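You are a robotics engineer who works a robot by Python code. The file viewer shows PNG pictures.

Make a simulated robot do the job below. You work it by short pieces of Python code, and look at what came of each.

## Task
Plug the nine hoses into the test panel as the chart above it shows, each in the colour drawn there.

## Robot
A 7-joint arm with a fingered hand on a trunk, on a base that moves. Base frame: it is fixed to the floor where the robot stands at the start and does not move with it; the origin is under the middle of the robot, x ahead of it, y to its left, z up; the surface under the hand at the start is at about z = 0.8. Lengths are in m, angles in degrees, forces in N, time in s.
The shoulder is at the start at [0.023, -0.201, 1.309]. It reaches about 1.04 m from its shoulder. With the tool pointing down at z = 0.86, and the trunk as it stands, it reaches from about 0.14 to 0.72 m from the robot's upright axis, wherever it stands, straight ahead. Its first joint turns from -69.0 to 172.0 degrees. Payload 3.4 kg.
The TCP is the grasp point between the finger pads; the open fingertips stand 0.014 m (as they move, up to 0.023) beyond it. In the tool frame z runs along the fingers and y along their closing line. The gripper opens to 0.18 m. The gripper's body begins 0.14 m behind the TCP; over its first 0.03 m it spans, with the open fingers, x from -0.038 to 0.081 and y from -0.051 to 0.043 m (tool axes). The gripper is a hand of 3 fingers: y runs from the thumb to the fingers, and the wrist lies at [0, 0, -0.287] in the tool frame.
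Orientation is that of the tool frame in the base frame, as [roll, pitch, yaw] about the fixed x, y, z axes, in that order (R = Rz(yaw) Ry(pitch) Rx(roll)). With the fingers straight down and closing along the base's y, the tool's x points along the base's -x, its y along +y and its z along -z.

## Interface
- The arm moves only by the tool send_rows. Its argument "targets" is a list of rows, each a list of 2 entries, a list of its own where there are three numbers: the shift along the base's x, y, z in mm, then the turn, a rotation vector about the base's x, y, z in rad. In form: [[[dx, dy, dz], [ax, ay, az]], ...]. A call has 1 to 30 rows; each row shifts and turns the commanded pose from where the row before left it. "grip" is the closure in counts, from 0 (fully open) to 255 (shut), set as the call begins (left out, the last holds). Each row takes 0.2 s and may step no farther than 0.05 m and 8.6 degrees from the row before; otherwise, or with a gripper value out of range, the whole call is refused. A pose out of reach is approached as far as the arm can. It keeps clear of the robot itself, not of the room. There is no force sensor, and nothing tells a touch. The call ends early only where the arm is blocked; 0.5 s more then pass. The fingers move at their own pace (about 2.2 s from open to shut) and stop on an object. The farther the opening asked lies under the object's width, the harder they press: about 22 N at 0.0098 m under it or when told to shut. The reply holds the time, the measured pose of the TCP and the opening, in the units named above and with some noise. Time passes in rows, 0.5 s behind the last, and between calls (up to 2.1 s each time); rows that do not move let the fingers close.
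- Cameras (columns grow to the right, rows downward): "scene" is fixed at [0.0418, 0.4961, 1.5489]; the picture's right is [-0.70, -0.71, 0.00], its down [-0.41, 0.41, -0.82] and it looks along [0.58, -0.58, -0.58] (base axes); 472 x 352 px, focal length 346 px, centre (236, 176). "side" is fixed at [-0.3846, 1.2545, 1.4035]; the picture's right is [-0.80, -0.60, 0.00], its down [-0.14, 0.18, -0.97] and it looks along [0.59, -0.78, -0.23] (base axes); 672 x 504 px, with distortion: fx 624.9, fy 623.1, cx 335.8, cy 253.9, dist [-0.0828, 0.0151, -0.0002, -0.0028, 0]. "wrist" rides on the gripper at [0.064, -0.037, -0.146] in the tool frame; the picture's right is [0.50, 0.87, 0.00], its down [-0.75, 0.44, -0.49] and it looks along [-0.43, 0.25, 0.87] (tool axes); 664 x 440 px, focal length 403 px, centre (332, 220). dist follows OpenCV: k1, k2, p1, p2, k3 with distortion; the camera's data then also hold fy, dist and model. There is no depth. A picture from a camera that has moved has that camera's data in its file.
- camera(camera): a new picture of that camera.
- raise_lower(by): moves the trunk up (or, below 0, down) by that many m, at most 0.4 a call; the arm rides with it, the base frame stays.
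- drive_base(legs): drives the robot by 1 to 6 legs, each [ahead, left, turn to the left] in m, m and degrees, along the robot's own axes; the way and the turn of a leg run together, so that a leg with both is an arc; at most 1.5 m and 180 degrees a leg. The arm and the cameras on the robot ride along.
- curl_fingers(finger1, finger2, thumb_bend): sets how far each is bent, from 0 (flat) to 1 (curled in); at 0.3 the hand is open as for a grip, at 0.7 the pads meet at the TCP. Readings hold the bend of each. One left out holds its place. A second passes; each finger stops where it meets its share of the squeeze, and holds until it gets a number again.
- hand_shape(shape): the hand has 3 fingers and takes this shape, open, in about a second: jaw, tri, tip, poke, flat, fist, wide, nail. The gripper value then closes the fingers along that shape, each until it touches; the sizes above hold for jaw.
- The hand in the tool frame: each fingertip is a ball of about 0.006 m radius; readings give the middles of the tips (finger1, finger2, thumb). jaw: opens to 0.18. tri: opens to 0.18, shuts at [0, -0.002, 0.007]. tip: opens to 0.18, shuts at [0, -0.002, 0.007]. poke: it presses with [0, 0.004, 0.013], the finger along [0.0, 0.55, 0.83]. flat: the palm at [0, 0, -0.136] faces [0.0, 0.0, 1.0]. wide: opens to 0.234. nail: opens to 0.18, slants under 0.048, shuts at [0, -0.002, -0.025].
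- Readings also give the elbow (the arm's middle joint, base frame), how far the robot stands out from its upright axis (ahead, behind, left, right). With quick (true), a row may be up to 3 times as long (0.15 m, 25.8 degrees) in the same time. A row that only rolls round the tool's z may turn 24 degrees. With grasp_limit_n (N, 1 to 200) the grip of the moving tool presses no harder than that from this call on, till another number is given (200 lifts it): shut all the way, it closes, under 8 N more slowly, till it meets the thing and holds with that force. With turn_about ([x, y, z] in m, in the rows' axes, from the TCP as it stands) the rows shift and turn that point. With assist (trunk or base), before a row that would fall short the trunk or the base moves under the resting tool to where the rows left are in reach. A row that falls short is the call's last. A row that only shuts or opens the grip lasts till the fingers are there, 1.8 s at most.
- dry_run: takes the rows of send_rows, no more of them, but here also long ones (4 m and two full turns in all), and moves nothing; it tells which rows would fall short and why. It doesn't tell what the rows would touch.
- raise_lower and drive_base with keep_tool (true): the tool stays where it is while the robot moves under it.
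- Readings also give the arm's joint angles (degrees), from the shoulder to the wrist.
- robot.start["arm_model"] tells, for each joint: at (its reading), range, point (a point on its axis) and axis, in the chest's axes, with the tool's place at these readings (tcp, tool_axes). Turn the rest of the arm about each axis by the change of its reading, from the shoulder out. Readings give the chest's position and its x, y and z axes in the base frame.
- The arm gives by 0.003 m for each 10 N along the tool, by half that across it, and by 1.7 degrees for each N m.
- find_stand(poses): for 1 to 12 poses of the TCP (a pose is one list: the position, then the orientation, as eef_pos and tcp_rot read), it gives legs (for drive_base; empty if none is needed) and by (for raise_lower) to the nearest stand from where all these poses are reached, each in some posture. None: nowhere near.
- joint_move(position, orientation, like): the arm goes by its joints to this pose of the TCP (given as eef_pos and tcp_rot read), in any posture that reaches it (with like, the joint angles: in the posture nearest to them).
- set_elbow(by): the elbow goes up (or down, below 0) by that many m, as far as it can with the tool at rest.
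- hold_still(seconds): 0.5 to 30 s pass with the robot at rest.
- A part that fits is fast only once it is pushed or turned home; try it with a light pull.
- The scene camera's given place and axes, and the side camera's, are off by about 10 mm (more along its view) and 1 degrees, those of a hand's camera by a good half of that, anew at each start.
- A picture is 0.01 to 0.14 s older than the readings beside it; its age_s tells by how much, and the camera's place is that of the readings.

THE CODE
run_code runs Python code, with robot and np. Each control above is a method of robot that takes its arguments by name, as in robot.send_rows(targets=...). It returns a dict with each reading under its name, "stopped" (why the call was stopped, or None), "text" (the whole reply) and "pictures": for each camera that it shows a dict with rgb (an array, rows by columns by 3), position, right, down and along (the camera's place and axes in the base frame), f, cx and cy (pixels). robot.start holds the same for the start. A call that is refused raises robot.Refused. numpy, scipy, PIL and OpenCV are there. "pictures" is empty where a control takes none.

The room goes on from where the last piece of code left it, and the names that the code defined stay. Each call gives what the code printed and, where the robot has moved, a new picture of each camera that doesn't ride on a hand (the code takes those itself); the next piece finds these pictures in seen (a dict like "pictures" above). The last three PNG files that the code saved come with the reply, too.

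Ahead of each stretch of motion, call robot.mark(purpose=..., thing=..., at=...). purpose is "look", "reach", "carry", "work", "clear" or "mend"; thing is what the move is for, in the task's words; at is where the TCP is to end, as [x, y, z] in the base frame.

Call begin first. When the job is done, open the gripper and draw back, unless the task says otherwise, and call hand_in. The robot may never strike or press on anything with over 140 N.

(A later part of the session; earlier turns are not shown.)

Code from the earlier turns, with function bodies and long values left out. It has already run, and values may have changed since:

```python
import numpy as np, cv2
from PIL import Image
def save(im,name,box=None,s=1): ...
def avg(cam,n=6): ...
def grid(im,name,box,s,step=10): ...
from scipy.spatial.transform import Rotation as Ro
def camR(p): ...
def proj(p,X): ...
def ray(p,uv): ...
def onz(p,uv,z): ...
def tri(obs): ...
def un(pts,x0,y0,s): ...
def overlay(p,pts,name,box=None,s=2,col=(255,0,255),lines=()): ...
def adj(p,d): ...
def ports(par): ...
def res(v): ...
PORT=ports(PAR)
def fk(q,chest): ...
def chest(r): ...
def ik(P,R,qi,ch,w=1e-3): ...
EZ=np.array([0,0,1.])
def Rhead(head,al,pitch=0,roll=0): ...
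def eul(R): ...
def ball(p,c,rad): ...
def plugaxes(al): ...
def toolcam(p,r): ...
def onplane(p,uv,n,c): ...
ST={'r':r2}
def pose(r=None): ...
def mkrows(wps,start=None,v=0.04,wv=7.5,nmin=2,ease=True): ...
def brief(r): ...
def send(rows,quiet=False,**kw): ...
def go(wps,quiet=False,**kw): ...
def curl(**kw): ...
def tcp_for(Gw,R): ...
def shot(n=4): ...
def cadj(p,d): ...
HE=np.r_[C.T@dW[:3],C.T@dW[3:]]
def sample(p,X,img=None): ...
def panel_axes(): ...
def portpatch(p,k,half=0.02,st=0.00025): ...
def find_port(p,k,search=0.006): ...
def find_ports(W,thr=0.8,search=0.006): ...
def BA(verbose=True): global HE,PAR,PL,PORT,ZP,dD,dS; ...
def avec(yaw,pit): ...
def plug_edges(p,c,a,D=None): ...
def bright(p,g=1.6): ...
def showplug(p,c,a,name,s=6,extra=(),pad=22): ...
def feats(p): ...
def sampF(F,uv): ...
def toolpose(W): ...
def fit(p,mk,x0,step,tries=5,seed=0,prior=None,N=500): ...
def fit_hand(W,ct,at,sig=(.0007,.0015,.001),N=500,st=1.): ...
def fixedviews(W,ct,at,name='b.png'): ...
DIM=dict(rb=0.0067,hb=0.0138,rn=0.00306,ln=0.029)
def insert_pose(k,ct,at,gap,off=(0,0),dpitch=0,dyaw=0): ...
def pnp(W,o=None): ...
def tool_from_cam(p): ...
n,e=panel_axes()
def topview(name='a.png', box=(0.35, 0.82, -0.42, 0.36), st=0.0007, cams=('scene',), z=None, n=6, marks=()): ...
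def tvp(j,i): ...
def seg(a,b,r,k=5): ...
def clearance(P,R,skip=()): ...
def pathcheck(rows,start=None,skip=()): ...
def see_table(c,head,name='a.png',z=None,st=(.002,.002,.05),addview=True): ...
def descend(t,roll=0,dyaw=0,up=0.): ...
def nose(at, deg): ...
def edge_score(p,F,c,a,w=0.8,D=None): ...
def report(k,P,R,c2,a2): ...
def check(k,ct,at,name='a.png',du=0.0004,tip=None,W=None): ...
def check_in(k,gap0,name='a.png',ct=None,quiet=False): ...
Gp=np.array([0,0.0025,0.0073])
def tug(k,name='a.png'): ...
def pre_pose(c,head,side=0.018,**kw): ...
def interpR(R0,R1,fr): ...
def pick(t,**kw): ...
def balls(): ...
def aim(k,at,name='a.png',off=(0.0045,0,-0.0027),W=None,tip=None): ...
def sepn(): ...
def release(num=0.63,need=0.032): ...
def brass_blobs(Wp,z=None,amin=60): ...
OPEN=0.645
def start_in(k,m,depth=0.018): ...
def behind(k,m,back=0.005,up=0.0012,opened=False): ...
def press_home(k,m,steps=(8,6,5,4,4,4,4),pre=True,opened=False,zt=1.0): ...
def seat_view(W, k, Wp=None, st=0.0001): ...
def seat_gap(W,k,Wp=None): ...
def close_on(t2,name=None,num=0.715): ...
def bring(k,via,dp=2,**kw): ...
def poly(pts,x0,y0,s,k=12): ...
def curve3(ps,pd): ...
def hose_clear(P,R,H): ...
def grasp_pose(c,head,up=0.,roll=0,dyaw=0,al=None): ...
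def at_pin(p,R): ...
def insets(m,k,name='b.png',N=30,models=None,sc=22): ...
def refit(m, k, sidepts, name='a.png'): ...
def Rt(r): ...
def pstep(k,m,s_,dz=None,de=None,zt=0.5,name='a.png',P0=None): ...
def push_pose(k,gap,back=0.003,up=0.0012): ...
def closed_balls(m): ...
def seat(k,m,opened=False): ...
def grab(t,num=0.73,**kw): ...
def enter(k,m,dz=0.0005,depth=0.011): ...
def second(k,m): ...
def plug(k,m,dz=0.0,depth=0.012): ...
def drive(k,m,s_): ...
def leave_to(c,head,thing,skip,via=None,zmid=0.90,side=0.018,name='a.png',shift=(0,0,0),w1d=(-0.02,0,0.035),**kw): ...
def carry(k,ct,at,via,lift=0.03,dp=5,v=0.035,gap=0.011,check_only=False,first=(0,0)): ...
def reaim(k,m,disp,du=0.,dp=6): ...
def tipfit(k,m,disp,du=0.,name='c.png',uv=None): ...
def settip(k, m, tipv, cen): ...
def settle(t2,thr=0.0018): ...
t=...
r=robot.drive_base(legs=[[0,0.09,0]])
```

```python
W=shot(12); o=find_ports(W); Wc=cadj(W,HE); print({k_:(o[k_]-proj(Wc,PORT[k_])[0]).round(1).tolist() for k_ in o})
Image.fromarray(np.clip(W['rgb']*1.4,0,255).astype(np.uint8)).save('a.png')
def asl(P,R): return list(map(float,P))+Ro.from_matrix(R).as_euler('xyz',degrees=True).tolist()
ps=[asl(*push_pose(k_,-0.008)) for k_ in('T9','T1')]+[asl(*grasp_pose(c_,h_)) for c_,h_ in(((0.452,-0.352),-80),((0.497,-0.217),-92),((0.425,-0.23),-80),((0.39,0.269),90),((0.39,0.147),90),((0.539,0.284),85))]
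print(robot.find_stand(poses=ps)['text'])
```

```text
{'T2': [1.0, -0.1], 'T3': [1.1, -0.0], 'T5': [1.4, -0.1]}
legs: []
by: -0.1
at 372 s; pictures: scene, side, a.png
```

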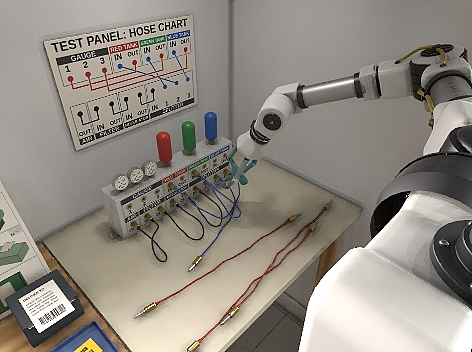

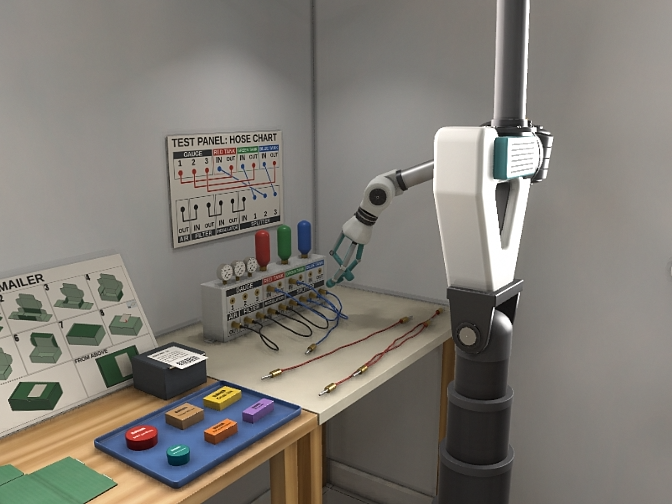

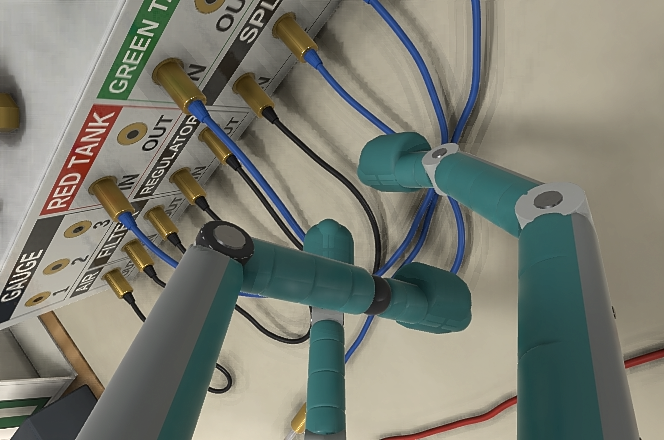

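```python
def leave_to(c,head,thing,skip,via=None,zmid=0.90,side=0.018,name='a.png',shift=(0,0,0),w1d=(-0.02,0,0.035),opened=False,**kw):
    P0,R0=pose(); pg=pre_pose(c,head,side,**kw); g=grasp_pose(c,head,**kw); pg=(pg[0]+np.array(shift),pg[1])
    print('at grasp',{k:round(v*1e3) for k,v in clearance(*g).items()})
    w1=(P0+np.array(w1d),R0)
    wps=([] if opened else [w1])+[(np.array(p,float),interpR(R0,pg[1],fr)) for p,fr in via]+[pg]
    rows=mkrows(wps); cl=pathcheck(rows,skip=skip); d=robot.dry_run(targets=rows[:29]+[[(g[0]-pg[0]).__mul__(1e3).round(1).tolist(),[0,0,0]]])['text']; print(len(rows),d.split('\n')[0])
    if cl<0.003 or 'every row' not in d: print('NOT MOVED',d); return None
    if not opened:
        robot.mark(purpose='clear',thing=ST.get('thing',thing),at=w1[0].round(3).tolist())
        curl(finger1=OPEN,finger2=OPEN)
        if sepn()<0.031: curl(finger1=OPEN-0.01,finger2=OPEN-0.01)
    robot.mark(purpose='reach',thing=thing,at=g[0].round(3).tolist()); ST['thing']=thing
    r=send(mkrows(wps))
    if r['stopped']: return None
    return see_table(c,head,name)
t=leave_to((0.572,0.109),105,'blue hose',(),via=[((0.61,0.0,0.925),0.5)],opened=True)
if t and t['score']>22:
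    if grab(t,up=-0.0005):
        k='T8'; m=bring(k,[((0.545,0.0,0.855),0.05),((0.552,-0.11,0.875),0.35),((0.615,-0.165,0.925),0.8)],lift=0.022,first=(-0.004,-0.006),dp=3)
```

```text
at grasp {'panel': 125, 'tanks': 162, 'gauges': 137, 'plugs': 102}
clearance mm {'panel': 117, 'tanks': 131, 'gauges': 118, 'plugs': 80}
14 every row is in reach
t 375.4 pos [0.5914, 0.1035, 0.8579] rot [-150.1, 0.1, 14.8] stopped None 
  tips [[0.0184, 0.0098, 0.0068], [-0.0173, 0.0101, 0.0072], [0.0004, 0.0527, -0.0378]] [0.64, 0.64, 1.0] 
  q [78.8, 47.6, -107.7, 75.3, -57.5, 59.2, -92.3] elbow [0.3481, -0.2137, 1.2418]
plug [0.5731 0.1103 0.8076] head 107.7 score 25.9 ports 0 tool [0.5919 0.1059 0.8576] read [0.5914 0.1035 0.8579]
down: err [-0.1 -3.   1.2] [[0.0184, 0.0098, 0.0068], [-0.0173, 0.0101, 0.0072]] None
plug [0.5713 0.11   0.8076] head 106.5 score 25.7 ports 0 tool [0.5716 0.1066 0.8181] read [0.5733 0.1064 0.8186]
barrel centre from pinch f,l,u [ 6.4 -0.7 -0.6] yaw in hand -1.1
curl [[0.0121, 0.0022, 0.0063], [-0.0109, 0.0009, 0.0055], [0.0004, 0.0527, -0.0378]] [0.68, 0.69, 1.0] [0.5732, 0.1066, 0.8185]
shift f,l,u mm [-0.19 -0.89  0.01] yaw,pitch [ 1.5 -1.9] from [-1.1 -0.2] score 23.7
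sep 23.1 centre from balls f,l,u [ 6.2 -0.9 -3. ] balls z 0.8124
clearance mm {'panel': 59, 'tanks': 78, 'gauges': 137, 'plugs': 57}
19 every row is in reach
t 382.2 pos [0.7393, -0.1631, 0.9173] rot [-151.2, -0.1, -89.5] stopped None 
  tips [[0.0121, 0.0022, 0.0063], [-0.0107, 0.0011, 0.005], [0.0004, 0.0527, -0.0378]] [0.68, 0.69, 1.0] 
  q [91.2, 61.4, -110.4, 76.6, -95.3, 43.0, 19.6] elbow [0.2889, -0.2695, 1.2983]
ports 2 shift f,l,u mm [-0.45 -1.26  0.13] yaw,pitch in hand [ 2.6 -2.4] score 26.5
 tip n,e,z [-12.4   1.4  -1.5] centre e,z 0.5 1.3 yaw 1.2 pitch -3.6
box [222  96] x4.5
at 382 s; pictures: scene, side, a.png, b.png, c.png
```

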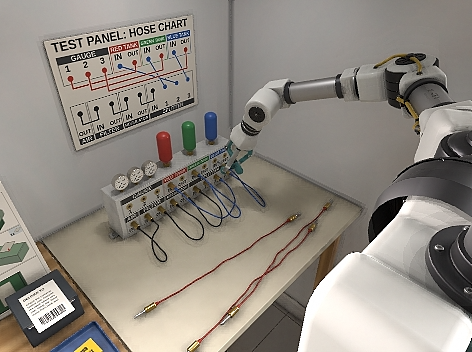

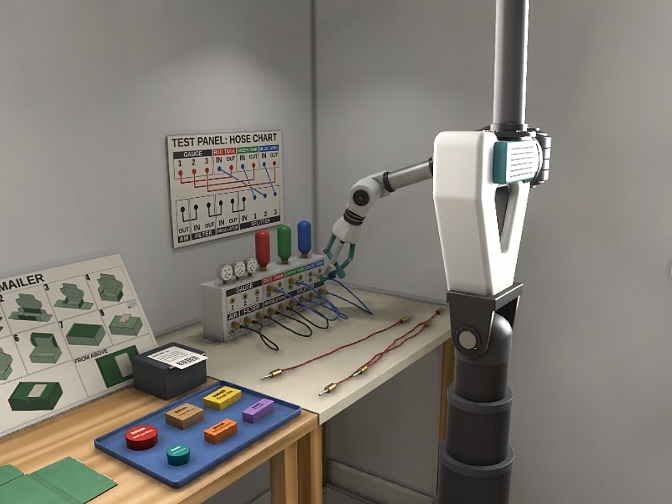

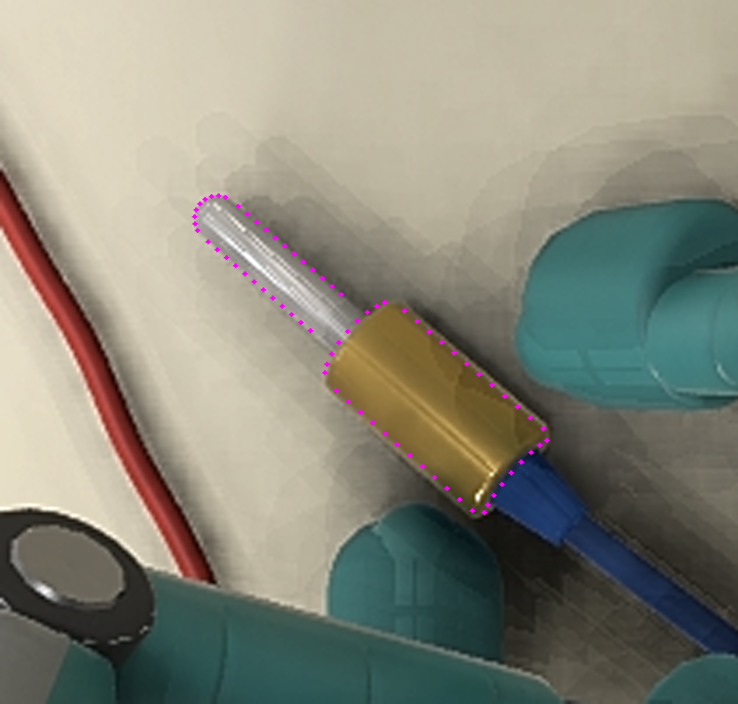

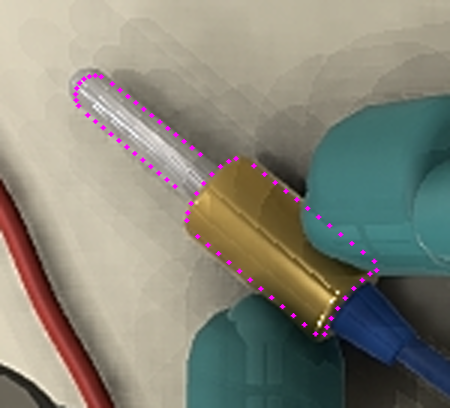

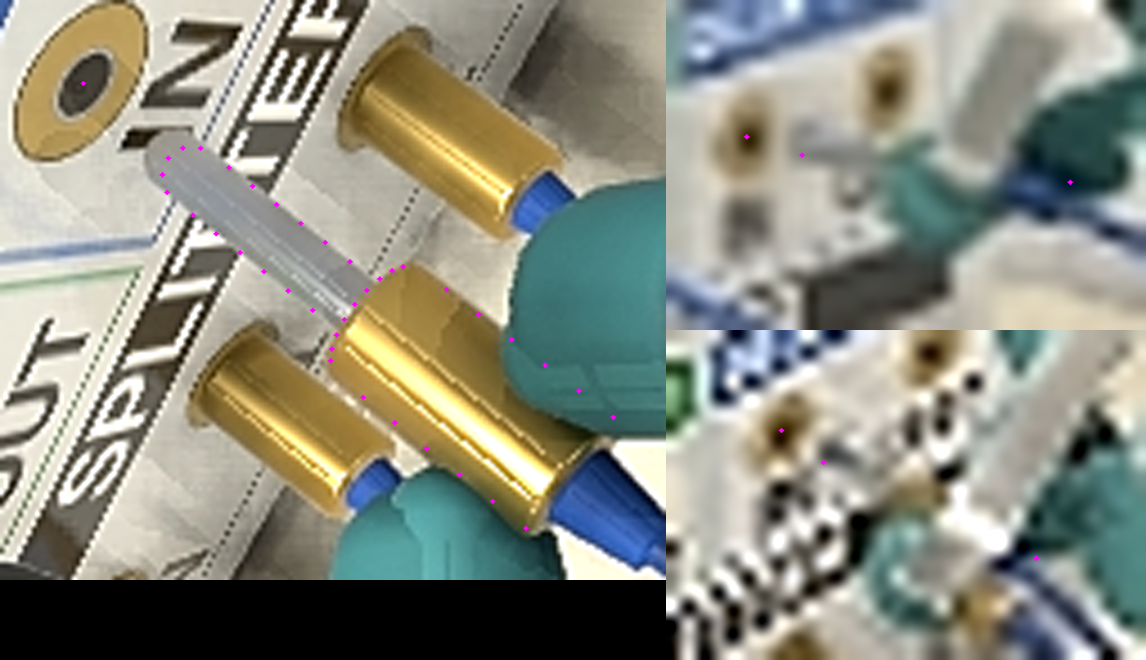

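```python
m1=reaim(k,m,(173,160),du=-0.0002,dp=6)
```

```text
ports 2 shift f,l,u mm [ 1.01  0.05 -0.04] yaw,pitch in hand [0.2 2.9] score 25.8
 tip n,e,z [-11.3  -0.4   2.2] centre e,z 0.5 1.0 yaw -1.2 pitch 1.7
box [222  96] x4.5
at 382 s; pictures: c.png
```

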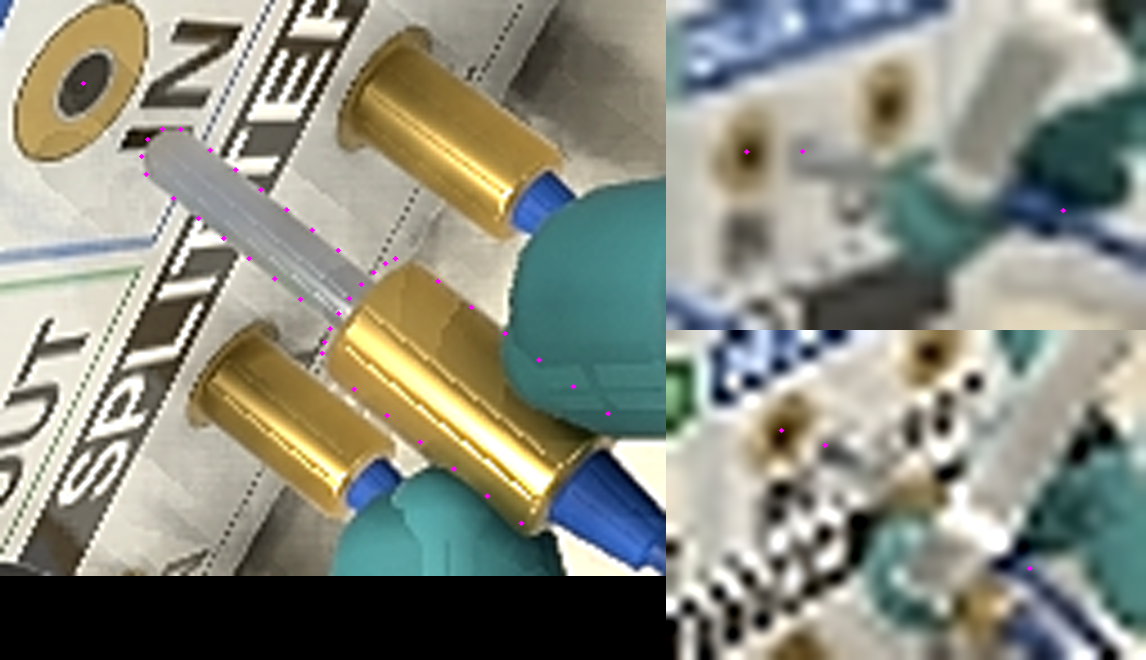

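```python
m4,ok=plug(k,m1,dz=-0.0002,depth=0.011); print(ST['r']['elbow'])
```

```text
clearance mm {'panel': 38, 'tanks': 54, 'gauges': 191, 'plugs': 50}
gap 21.1 yaw 3.8 pitch -0.0 sc 19 np 2 | balls from centre n,e,z [-4.5  2.  -0.1] | tips [[12.1, 2.2, 6.3], [-10.5, 2.1, 6.0]]
hand err [-0.7 -1.7 -2.8] None
curl [[0.0121, 0.0022, 0.0063], [-0.0098, 0.0015, 0.0053], [0.0004, 0.0527, -0.0378]] [0.68, 0.69, 1.0] [0.7621, -0.1655, 0.9142]
clearance mm {'panel': 26, 'tanks': 43, 'gauges': 186, 'plugs': 46}
gap 20.4 yaw 2.9 pitch 0.3 sc 16 np 2 | balls from centre n,e,z [1.2 1.6 0.9] | tips [[11.3, 5.6, 5.8], [-9.2, 3.9, 5.7]]
clearance mm {'panel': 21, 'tanks': 38, 'gauges': 183, 'plugs': 45}
gap 20.3 yaw 3.0 pitch 0.4 sc 15 np 2 | balls from centre n,e,z [6.3 1.7 2. ] | tips [[10.9, 6.2, 5.6], [-8.6, 4.9, 3.8]]
CHECK second
[0.3171, -0.2467, 1.2885]
at 387 s; pictures: scene, side, b.png
```

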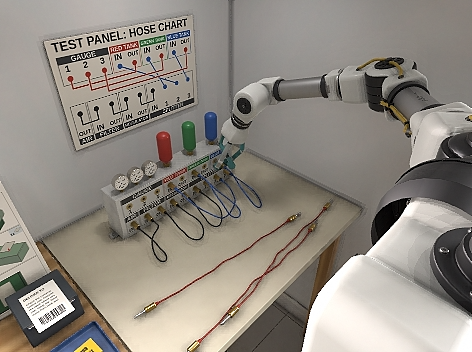

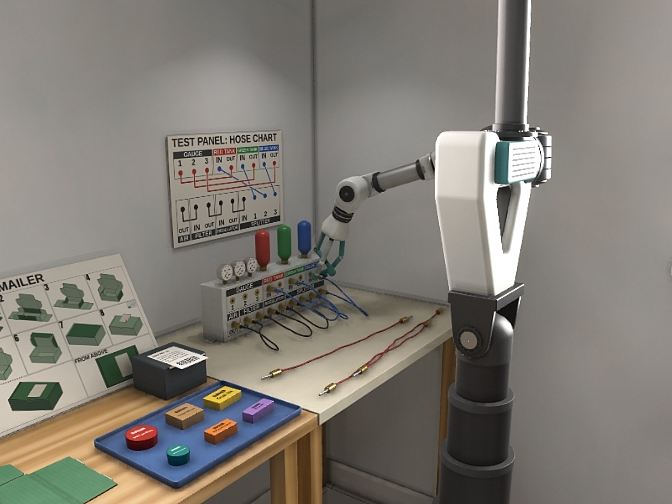

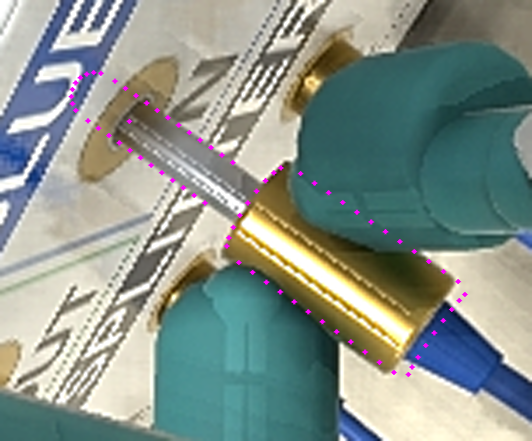

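```python
m=m4; cw=PORT[k]-n*(m['gap']+DIM['hb'])
insets(m,k,'a.png',models=[(cw,n)],sc=20)
W=shot(10); Wp,o=pnp(W); print(list(o)); showplug(Wp,cw,n,'b.png',4,extra=[PORT[k]],pad=20)
P,R=tool_from_cam(Wp); tp=np.array(ST['r']['fingertips'][:2]); B_=P+tp@R.T-cw; print([np.round([b@n*1e3,b@e*1e3,b[2]*1e3],1).tolist() for b in B_], P, pose()[0])
```

```text
['T8', 'T9']
[[6.0, -9.9, 0.7], [6.5, 9.5, 3.0]] [ 0.77582414 -0.16280274  0.91533103] [ 0.7773 -0.164   0.9155]
at 387 s; pictures: a.png, b.png
```

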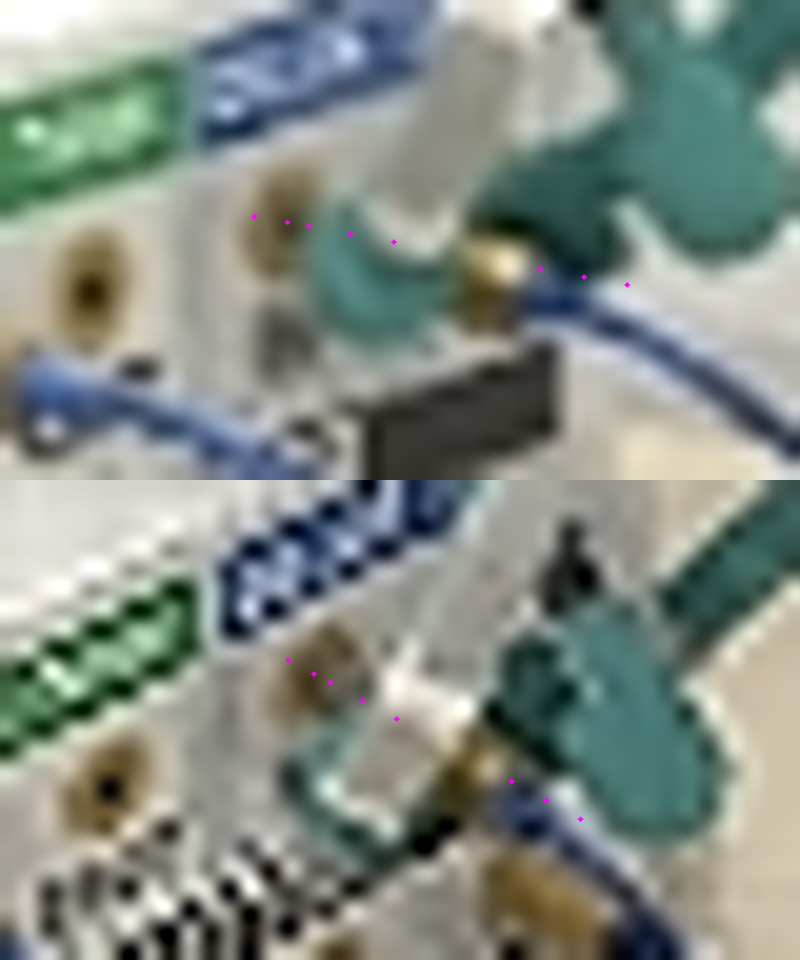

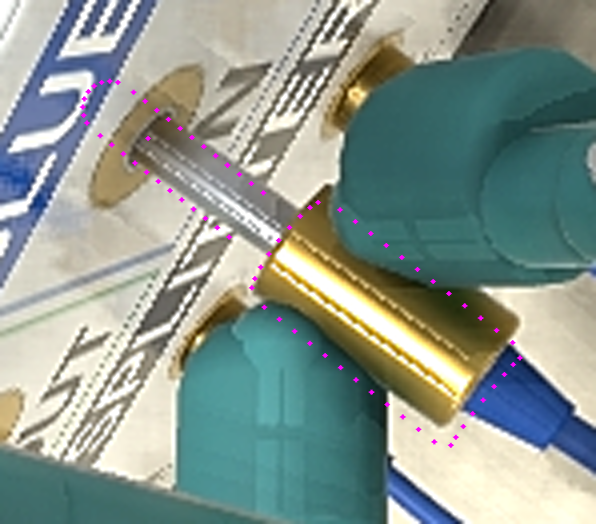

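```python
send([[(EZ*1.4+e*0.3).round(2).tolist(),[0,0,0]]]*2,quiet=True); m3=check_in(k,0.018,'b.png')
insets(m3,k,'a.png',models=[(PORT[k]-n*(m3['gap']+DIM['hb']),n)],sc=14)
```

```text
gap 18.7 yaw 0.8 pitch 0.1 sc 14 np 2 | balls from centre n,e,z [7.5 1.3 3.5] | tips [[10.9, 6.2, 5.6], [-9.3, 3.7, 4.6]]
at 388 s; pictures: scene, side, b.png, a.png
```

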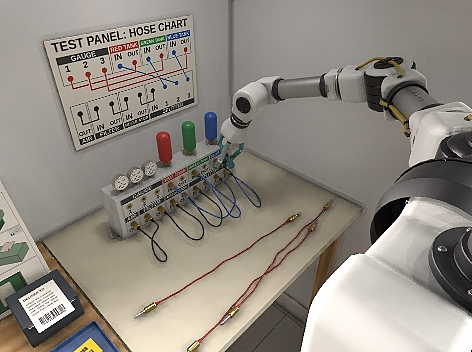

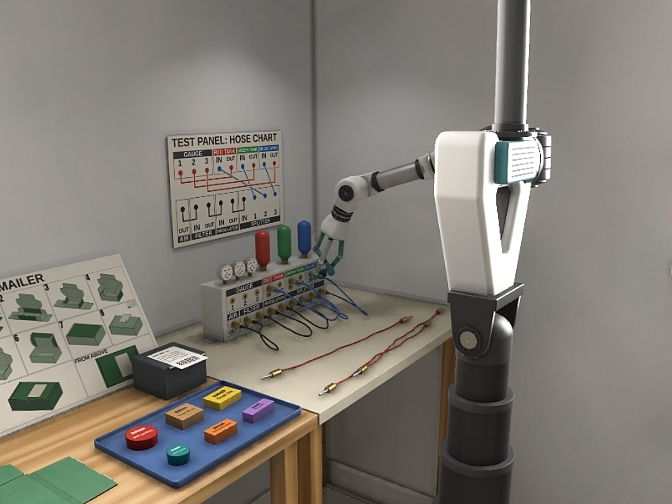

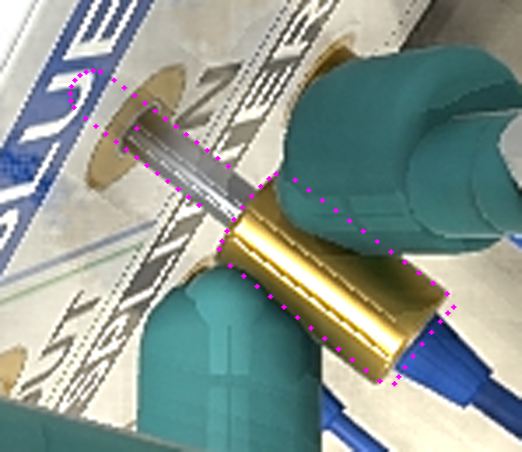

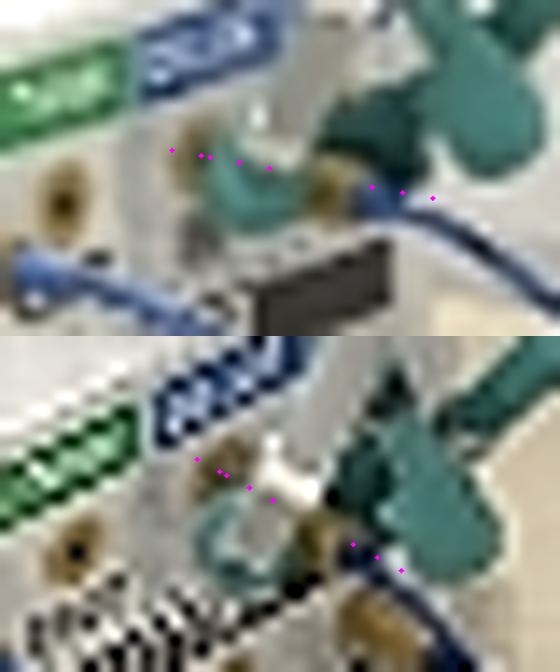

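```python
send([[(EZ*1.2+n*1.0).round(2).tolist(),[0,0,0]],[(EZ*0.5+n*2.0).round(2).tolist(),[0,0,0]]],quiet=True); m3=check_in(k,0.016,'b.png')
insets(m3,k,'a.png',models=[(PORT[k]-n*(m3['gap']+DIM['hb']),n)],sc=14)
```

```text
gap 12.5 yaw 0.1 pitch -0.2 sc 12 np 1 | balls from centre n,e,z [6.6 0.6 5.2] | tips [[10.6, 4.4, 6.2], [-8.5, 2.9, 4.5]]
at 389 s; pictures: scene, side, b.png, a.png
```

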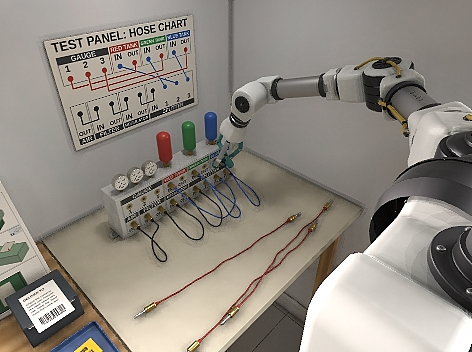

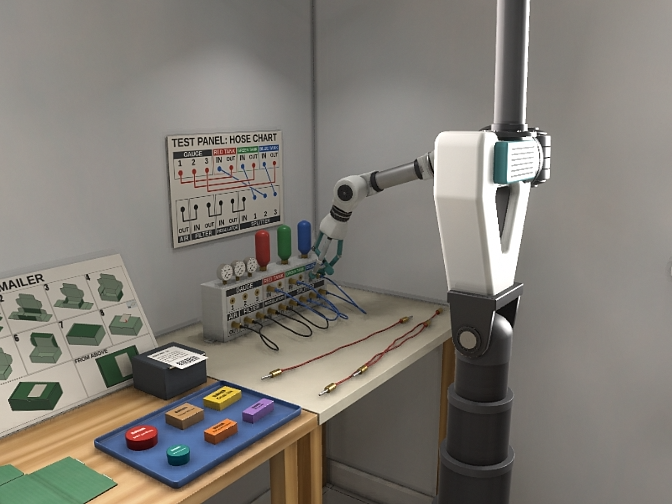

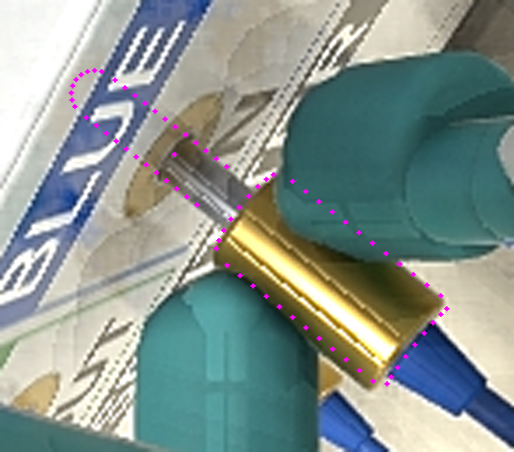

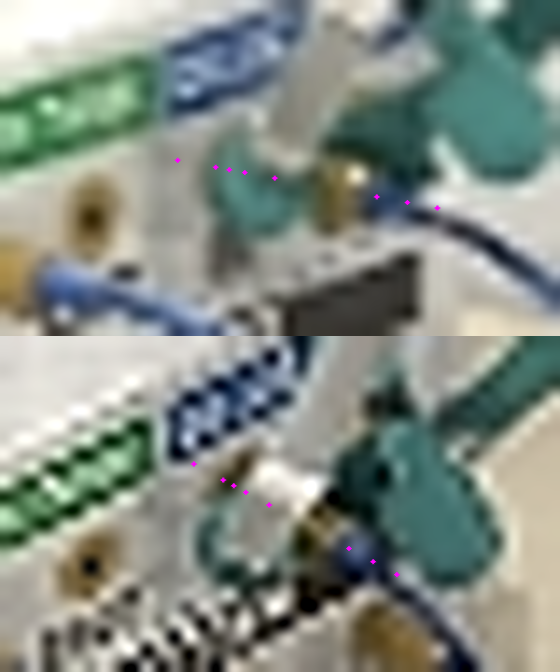

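```python
m4,ok=seat(k,m3); print(ST['r']['elbow'])
topview('c.png',box=(0.34,0.82,-0.42,0.36),st=0.0007,n=12)
```

```text
curl [[0.0201, 0.0112, 0.0069], [-0.0195, 0.0109, 0.0071], [0.0004, 0.0527, -0.0378]] [0.63, 0.63, 1.0] [0.7854, -0.1605, 0.9186]
gap 12.5 yaw -0.2 pitch -0.1 sc 17 np 1 | balls from centre n,e,z [ 3.7  2.6 -0.5] | tips [[20.1, 11.2, 6.9], [-19.5, 10.9, 7.1]]
behind err [-0.6  0.1  2.1]
curl [[0.0077, 0.0038, 0.0077], [-0.008, 0.0041, 0.0076], [0.0004, 0.0527, -0.0378]] [0.69, 0.69, 1.0] [0.7543, -0.1649, 0.9157]
gap 12.0 yaw 1.5 pitch -0.5 sc 20 np 2 | balls from centre n,e,z [-20.    0.6   0.2] | tips [[7.7, 3.8, 7.7], [-8.0, 4.1, 7.6]]
gap 10.9 yaw 0.2 pitch -0.1 sc 15 np 2 | balls from centre n,e,z [-17.6  -0.7  -0.7] | tips [[9.2, 6.3, 8.1], [-8.4, 5.7, 8.0]]
   cmd 6.2 lag n,e,z [ 1.1 -0.3 -0. ] each ball [[-17.8, -9.5, -0.9], [-17.4, 8.1, -0.5]] 
curl [[0.0082, 0.0027, 0.0053], [-0.0085, 0.0047, 0.0063], [0.0004, 0.0527, -0.0378]] [0.7, 0.69, 1.0] [0.7605, -0.1656, 0.9158]
gap 9.7 yaw 0.1 pitch -0.5 sc 14 np 2 | balls from centre n,e,z [-16.7   0.7   1.2] | tips [[6.3, 4.8, 5.5], [-8.5, 5.4, 7.4]]
   cmd 12.2 lag n,e,z [4.9 0.5 1.3] each ball [[-16.9, -6.7, 2.2], [-16.5, 8.1, 0.2]] 
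gap 1.7 yaw 0.7 pitch 0.3 sc 16 np 1 | balls from centre n,e,z [-17.6  -0.2   0.5] | tips [[8.4, 6.2, 6.0], [-8.5, 5.4, 7.4]]
   cmd 19.2 lag n,e,z [ 4.3 -0.1  1.3] each ball [[-18.3, -8.7, 1.0], [-16.9, 8.2, 0.1]] 
gap -1.5 yaw 0.6 pitch -0.1 sc 17 np 1 | balls from centre n,e,z [-16.9   0.3   0.3] | tips [[7.0, 6.2, 6.9], [-8.5, 5.4, 7.4]]
   cmd 24.0 lag n,e,z [5.5 0.  1. ] each ball [[-17.3, -7.5, 0.3], [-16.5, 8.0, 0.3]] 
gauge [-2.  -2.1 -2.1 -2.  -2.2]
gap -1.6 yaw 0.3 pitch -0.3 sc 17 np 1 | balls from centre n,e,z [-18.7  -0.4   2.4] | tips [[7.9, 1.6, 5.0], [-7.2, 1.9, 6.0]]
pulled back 11.8; gauge [-2.2 -2.2 -2.1 -2.2 -2.6]
HOME
[0.3032, -0.2594, 1.2892]
at 398 s; pictures: scene, side, b.png, a.png, c.png
```

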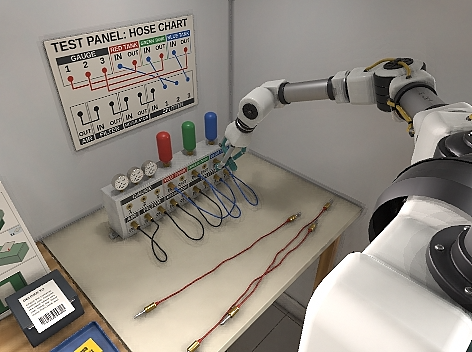

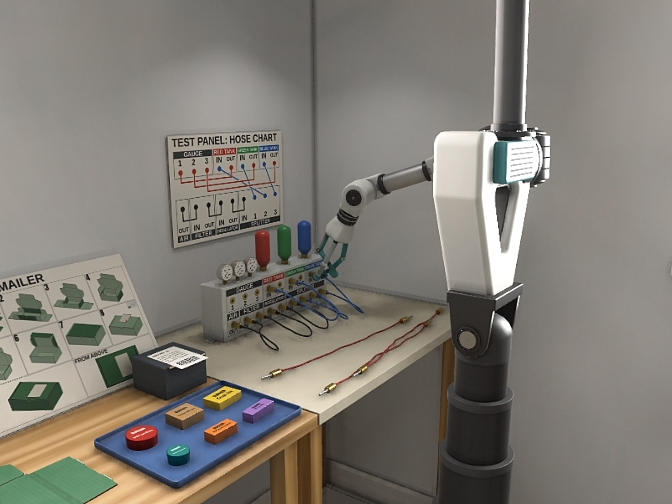

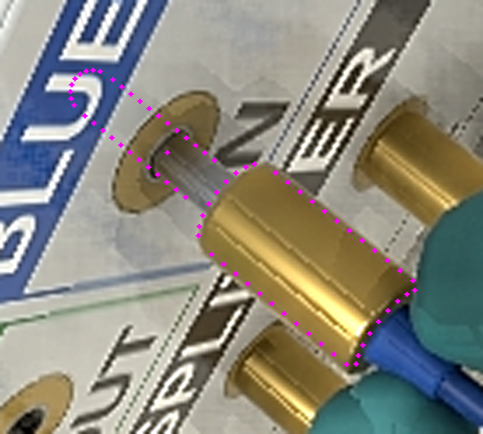

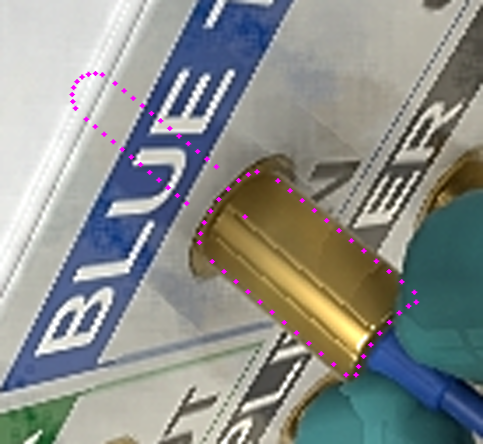

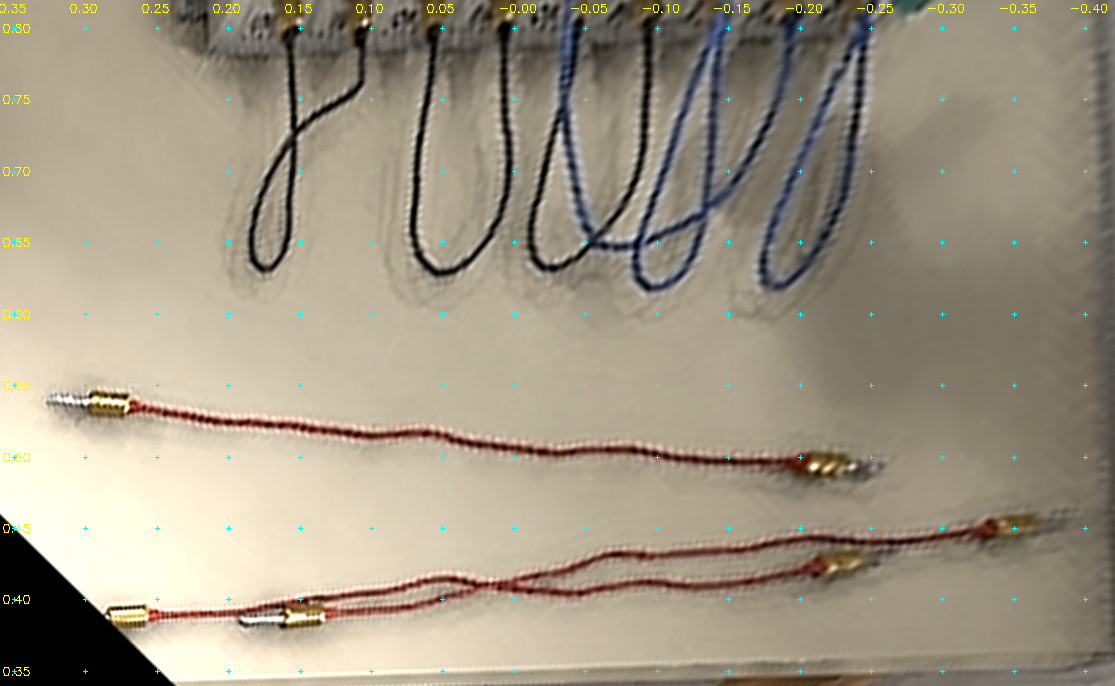

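```python
for nm,p_ in zip(['T9','T1','R2R','R1R','R3R','R3L','R2L','R1L'],ps):
    print(nm,robot.find_stand(poses=[p_])['text'].replace('\n',' '))
```

```text
T9 legs: [] by: -0.1
T1 legs: [] by: 0.0
R2R legs: [] by: 0.0
R1R legs: [] by: 0.0
R3R legs: [] by: 0.0
R3L legs: [] by: 0.0
R2L legs: [] by: 0.0
R1L legs: [] by: 0.0
at 398 s; pictures: scene, side
```

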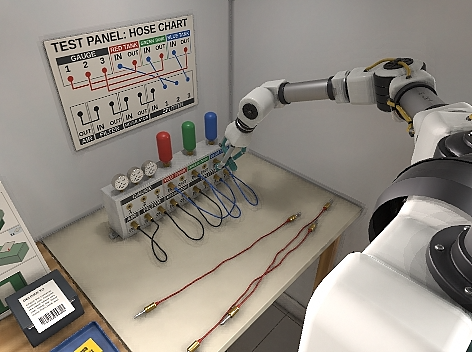

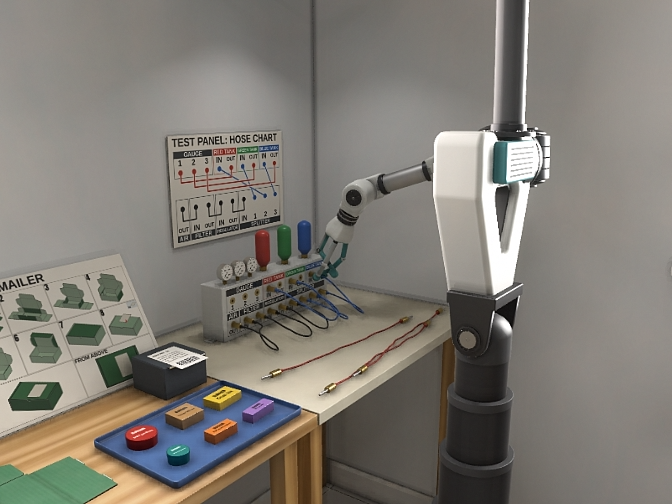

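```python
P0,R0=pose()
for al,g in((30,-0.008),(24,0.02),(18,0.02),(12,0.02)):
    R_=Rhead(1.9,al); P_=PORT['T9']-n*(g+0.0306-(0.013 if al<30 else 0))-R_@Gp
    print(al,robot.dry_run(targets=mkrows([(P_,R_)]))['text'][:300])
```

```text
30 every row is in reach
fingertips at the last pose, as now bent (base frame): [[0.781, -0.219, 0.912], [0.78, -0.204, 0.91], [0.714, -0.213, 0.923]]
24 every row is in reach
fingertips at the last pose, as now bent (base frame): [[0.766, -0.219, 0.911], [0.765, -0.204, 0.91], [0.701, -0.213, 0.929]]
18 every row is in reach
fingertips at the last pose, as now bent (base frame): [[0.766, -0.219, 0.911], [0.765, -0.204, 0.91], [0.703, -0.213, 0.936]]
12 every row is in reach
fingertips at the last pose, as now bent (base frame): [[0.766, -0.219, 0.911], [0.765, -0.204, 0.91], [0.706, -0.213, 0.943]]
at 398 s; pictures: scene, side
```

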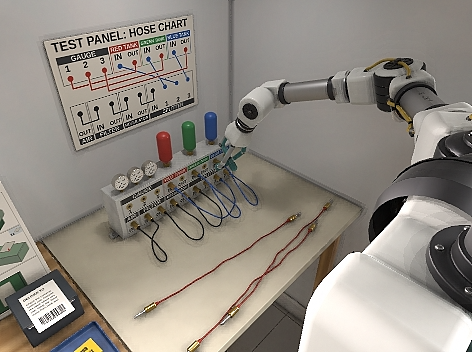

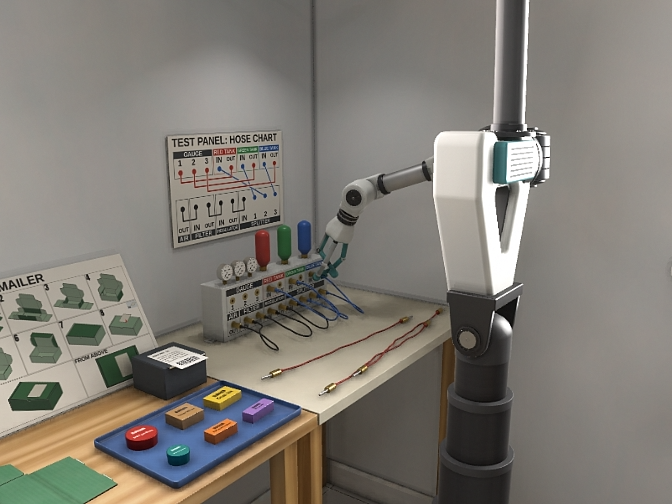

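```python
def enter(k,m,dz=0.0,depth=0.011):
    robot.mark(purpose='work',thing=ST['thing'],at=(PORT[k]+[-0.028,0,0.008]).round(3).tolist())
    ct,at=m['ct'],m['at']
    w1=insert_pose(k,ct,at,0.005,off=(0,dz)); w2=insert_pose(k,ct,at,-depth,off=(0,dz*0.5))
    rows=mkrows([w1],start=(m['P'],m['R']),v=0.006,wv=3,ease=False)+mkrows([w2],start=w1,v=0.004,ease=False)
    if pathcheck(rows)<0.001: print('NOT MOVED'); return None
    r=send(rows,quiet=True); m2=check_in(k,0.029-depth,'b.png'); m2['err']=(m2['P']-w2[0])*1e3; print('hand err',m2['err'].round(1),r['stopped'])
    return m2
def second(k,m):
    if m is None or m['gap']>0.0225 or abs(m['balls'][2])>0.0038 or sepn()<0.019: print('CHECK enter'); return m,False
    curl(finger1=0.76,finger2=0.76)
    yaw=np.degrees((m['R']@m['at'])@e); cor=np.zeros(3)
    if abs(yaw)>1.2:
        er=m['err']; cor=-0.8*(e*np.clip(er@e,-2,2)+EZ*np.clip(er[2],-2.5,2.5)); print('correct',cor.round(1))
    s_=m['gap']*1e3-10.5; rows=[[(n*s_/3+cor).round(2).tolist(),[0,0,0]]]+[[(n*s_/3).round(2).tolist(),[0,0,0]]]*2
    if pathcheck(rows)<0.001: print('NOT MOVED'); return m,False
    send(rows,quiet=True); m=check_in(k,0.013,'b.png')
    if m['gap']<0.0155: return m,True
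    insets(m,k,'a.png',models=[(PORT[k]-n*(m['gap']+DIM['hb']),n)],sc=14); print('CHECK second'); return m,False
t=leave_to((0.496,-0.217),-92,'red hose',('T8',),via=[((0.64,-0.175,0.945),0.35)],w1d=(-0.02,0,0.03))
if t and t['score']>22:
    if grab(t,up=-0.0005):
        k='T5'; m=bring(k,[((0.535,-0.125,0.90),0.3),((0.62,-0.035,0.935),0.75)],lift=0.025,dp=3)
```

```text
at grasp {'panel': 241, 'tanks': 265, 'gauges': 297, 'plugs': 196}
clearance mm {'panel': 36, 'tanks': 56, 'gauges': 193, 'plugs': 54}
15 every row is in reach
curl [[0.0167, 0.0097, 0.0071], [-0.0183, 0.0106, 0.0063], [0.0004, 0.0527, -0.0378]] [0.64, 0.64, 1.0] [0.7688, -0.1634, 0.9167]
t 402.5 pos [0.4765, -0.2054, 0.8585] rot [-150.1, 0.0, 177.6] stopped None 
  tips [[0.0167, 0.0097, 0.0071], [-0.0183, 0.0106, 0.0063], [0.0004, 0.0527, -0.0378]] [0.64, 0.64, 1.0] 
  q [87.7, 64.7, -112.9, 103.6, -119.4, 87.4, 138.6] elbow [0.2644, -0.2821, 1.2846]
plug [ 0.4964 -0.2171  0.8076] head -94.8 score 25.3 ports 0 tool [ 0.4759 -0.2058  0.8593] read [ 0.4765 -0.2054  0.8585]
down: err [ 1.9 -0.4  0.7] [[0.0171, 0.0098, 0.0064], [-0.0171, 0.0091, 0.0071]] None
plug [ 0.4961 -0.2164  0.8076] head -94.5 score 25.2 ports 0 tool [ 0.4968 -0.216   0.8184] read [ 0.4984 -0.2166  0.8181]
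barrel centre from pinch f,l,u [ 3.6 -0.6 -0.9] yaw in hand 0.2
curl [[0.0118, 0.0065, 0.0061], [-0.0116, 0.0055, 0.0069], [0.0004, 0.0527, -0.0378]] [0.67, 0.67, 1.0] [0.4977, -0.2173, 0.8175]
shift f,l,u mm [-0.53 -0.49  0.07] yaw,pitch [-0.6  2.8] from [0.2 0.2] score 23.0
sep 23.4 centre from balls f,l,u [ 3.  -0.5 -0.7] balls z 0.8080
clearance mm {'panel': 53, 'tanks': 65, 'gauges': 89, 'plugs': 22}
16 every row is in reach
t 408.9 pos [0.7421, -0.0195, 0.9157] rot [-155.5, 0.0, -87.7] stopped None 
  tips [[0.0112, 0.0068, 0.0059], [-0.0118, 0.0081, 0.0073], [0.0004, 0.0527, -0.0378]] [0.67, 0.67, 1.0] 
  q [91.3, 48.7, -108.9, 80.1, -101.3, 51.3, 35.8] elbow [0.352, -0.2163, 1.3048]
ports 1 shift f,l,u mm [ 1.51 -0.09 -0.06] yaw,pitch in hand [1.5 7.6] score 25.7
 tip n,e,z [-11.8   3.4  -0.1] centre e,z 2.0 -1.6 yaw 1.8 pitch 2.0
box [226 102] x4.5
at 409 s; pictures: scene, side, a.png, b.png, c.png
```

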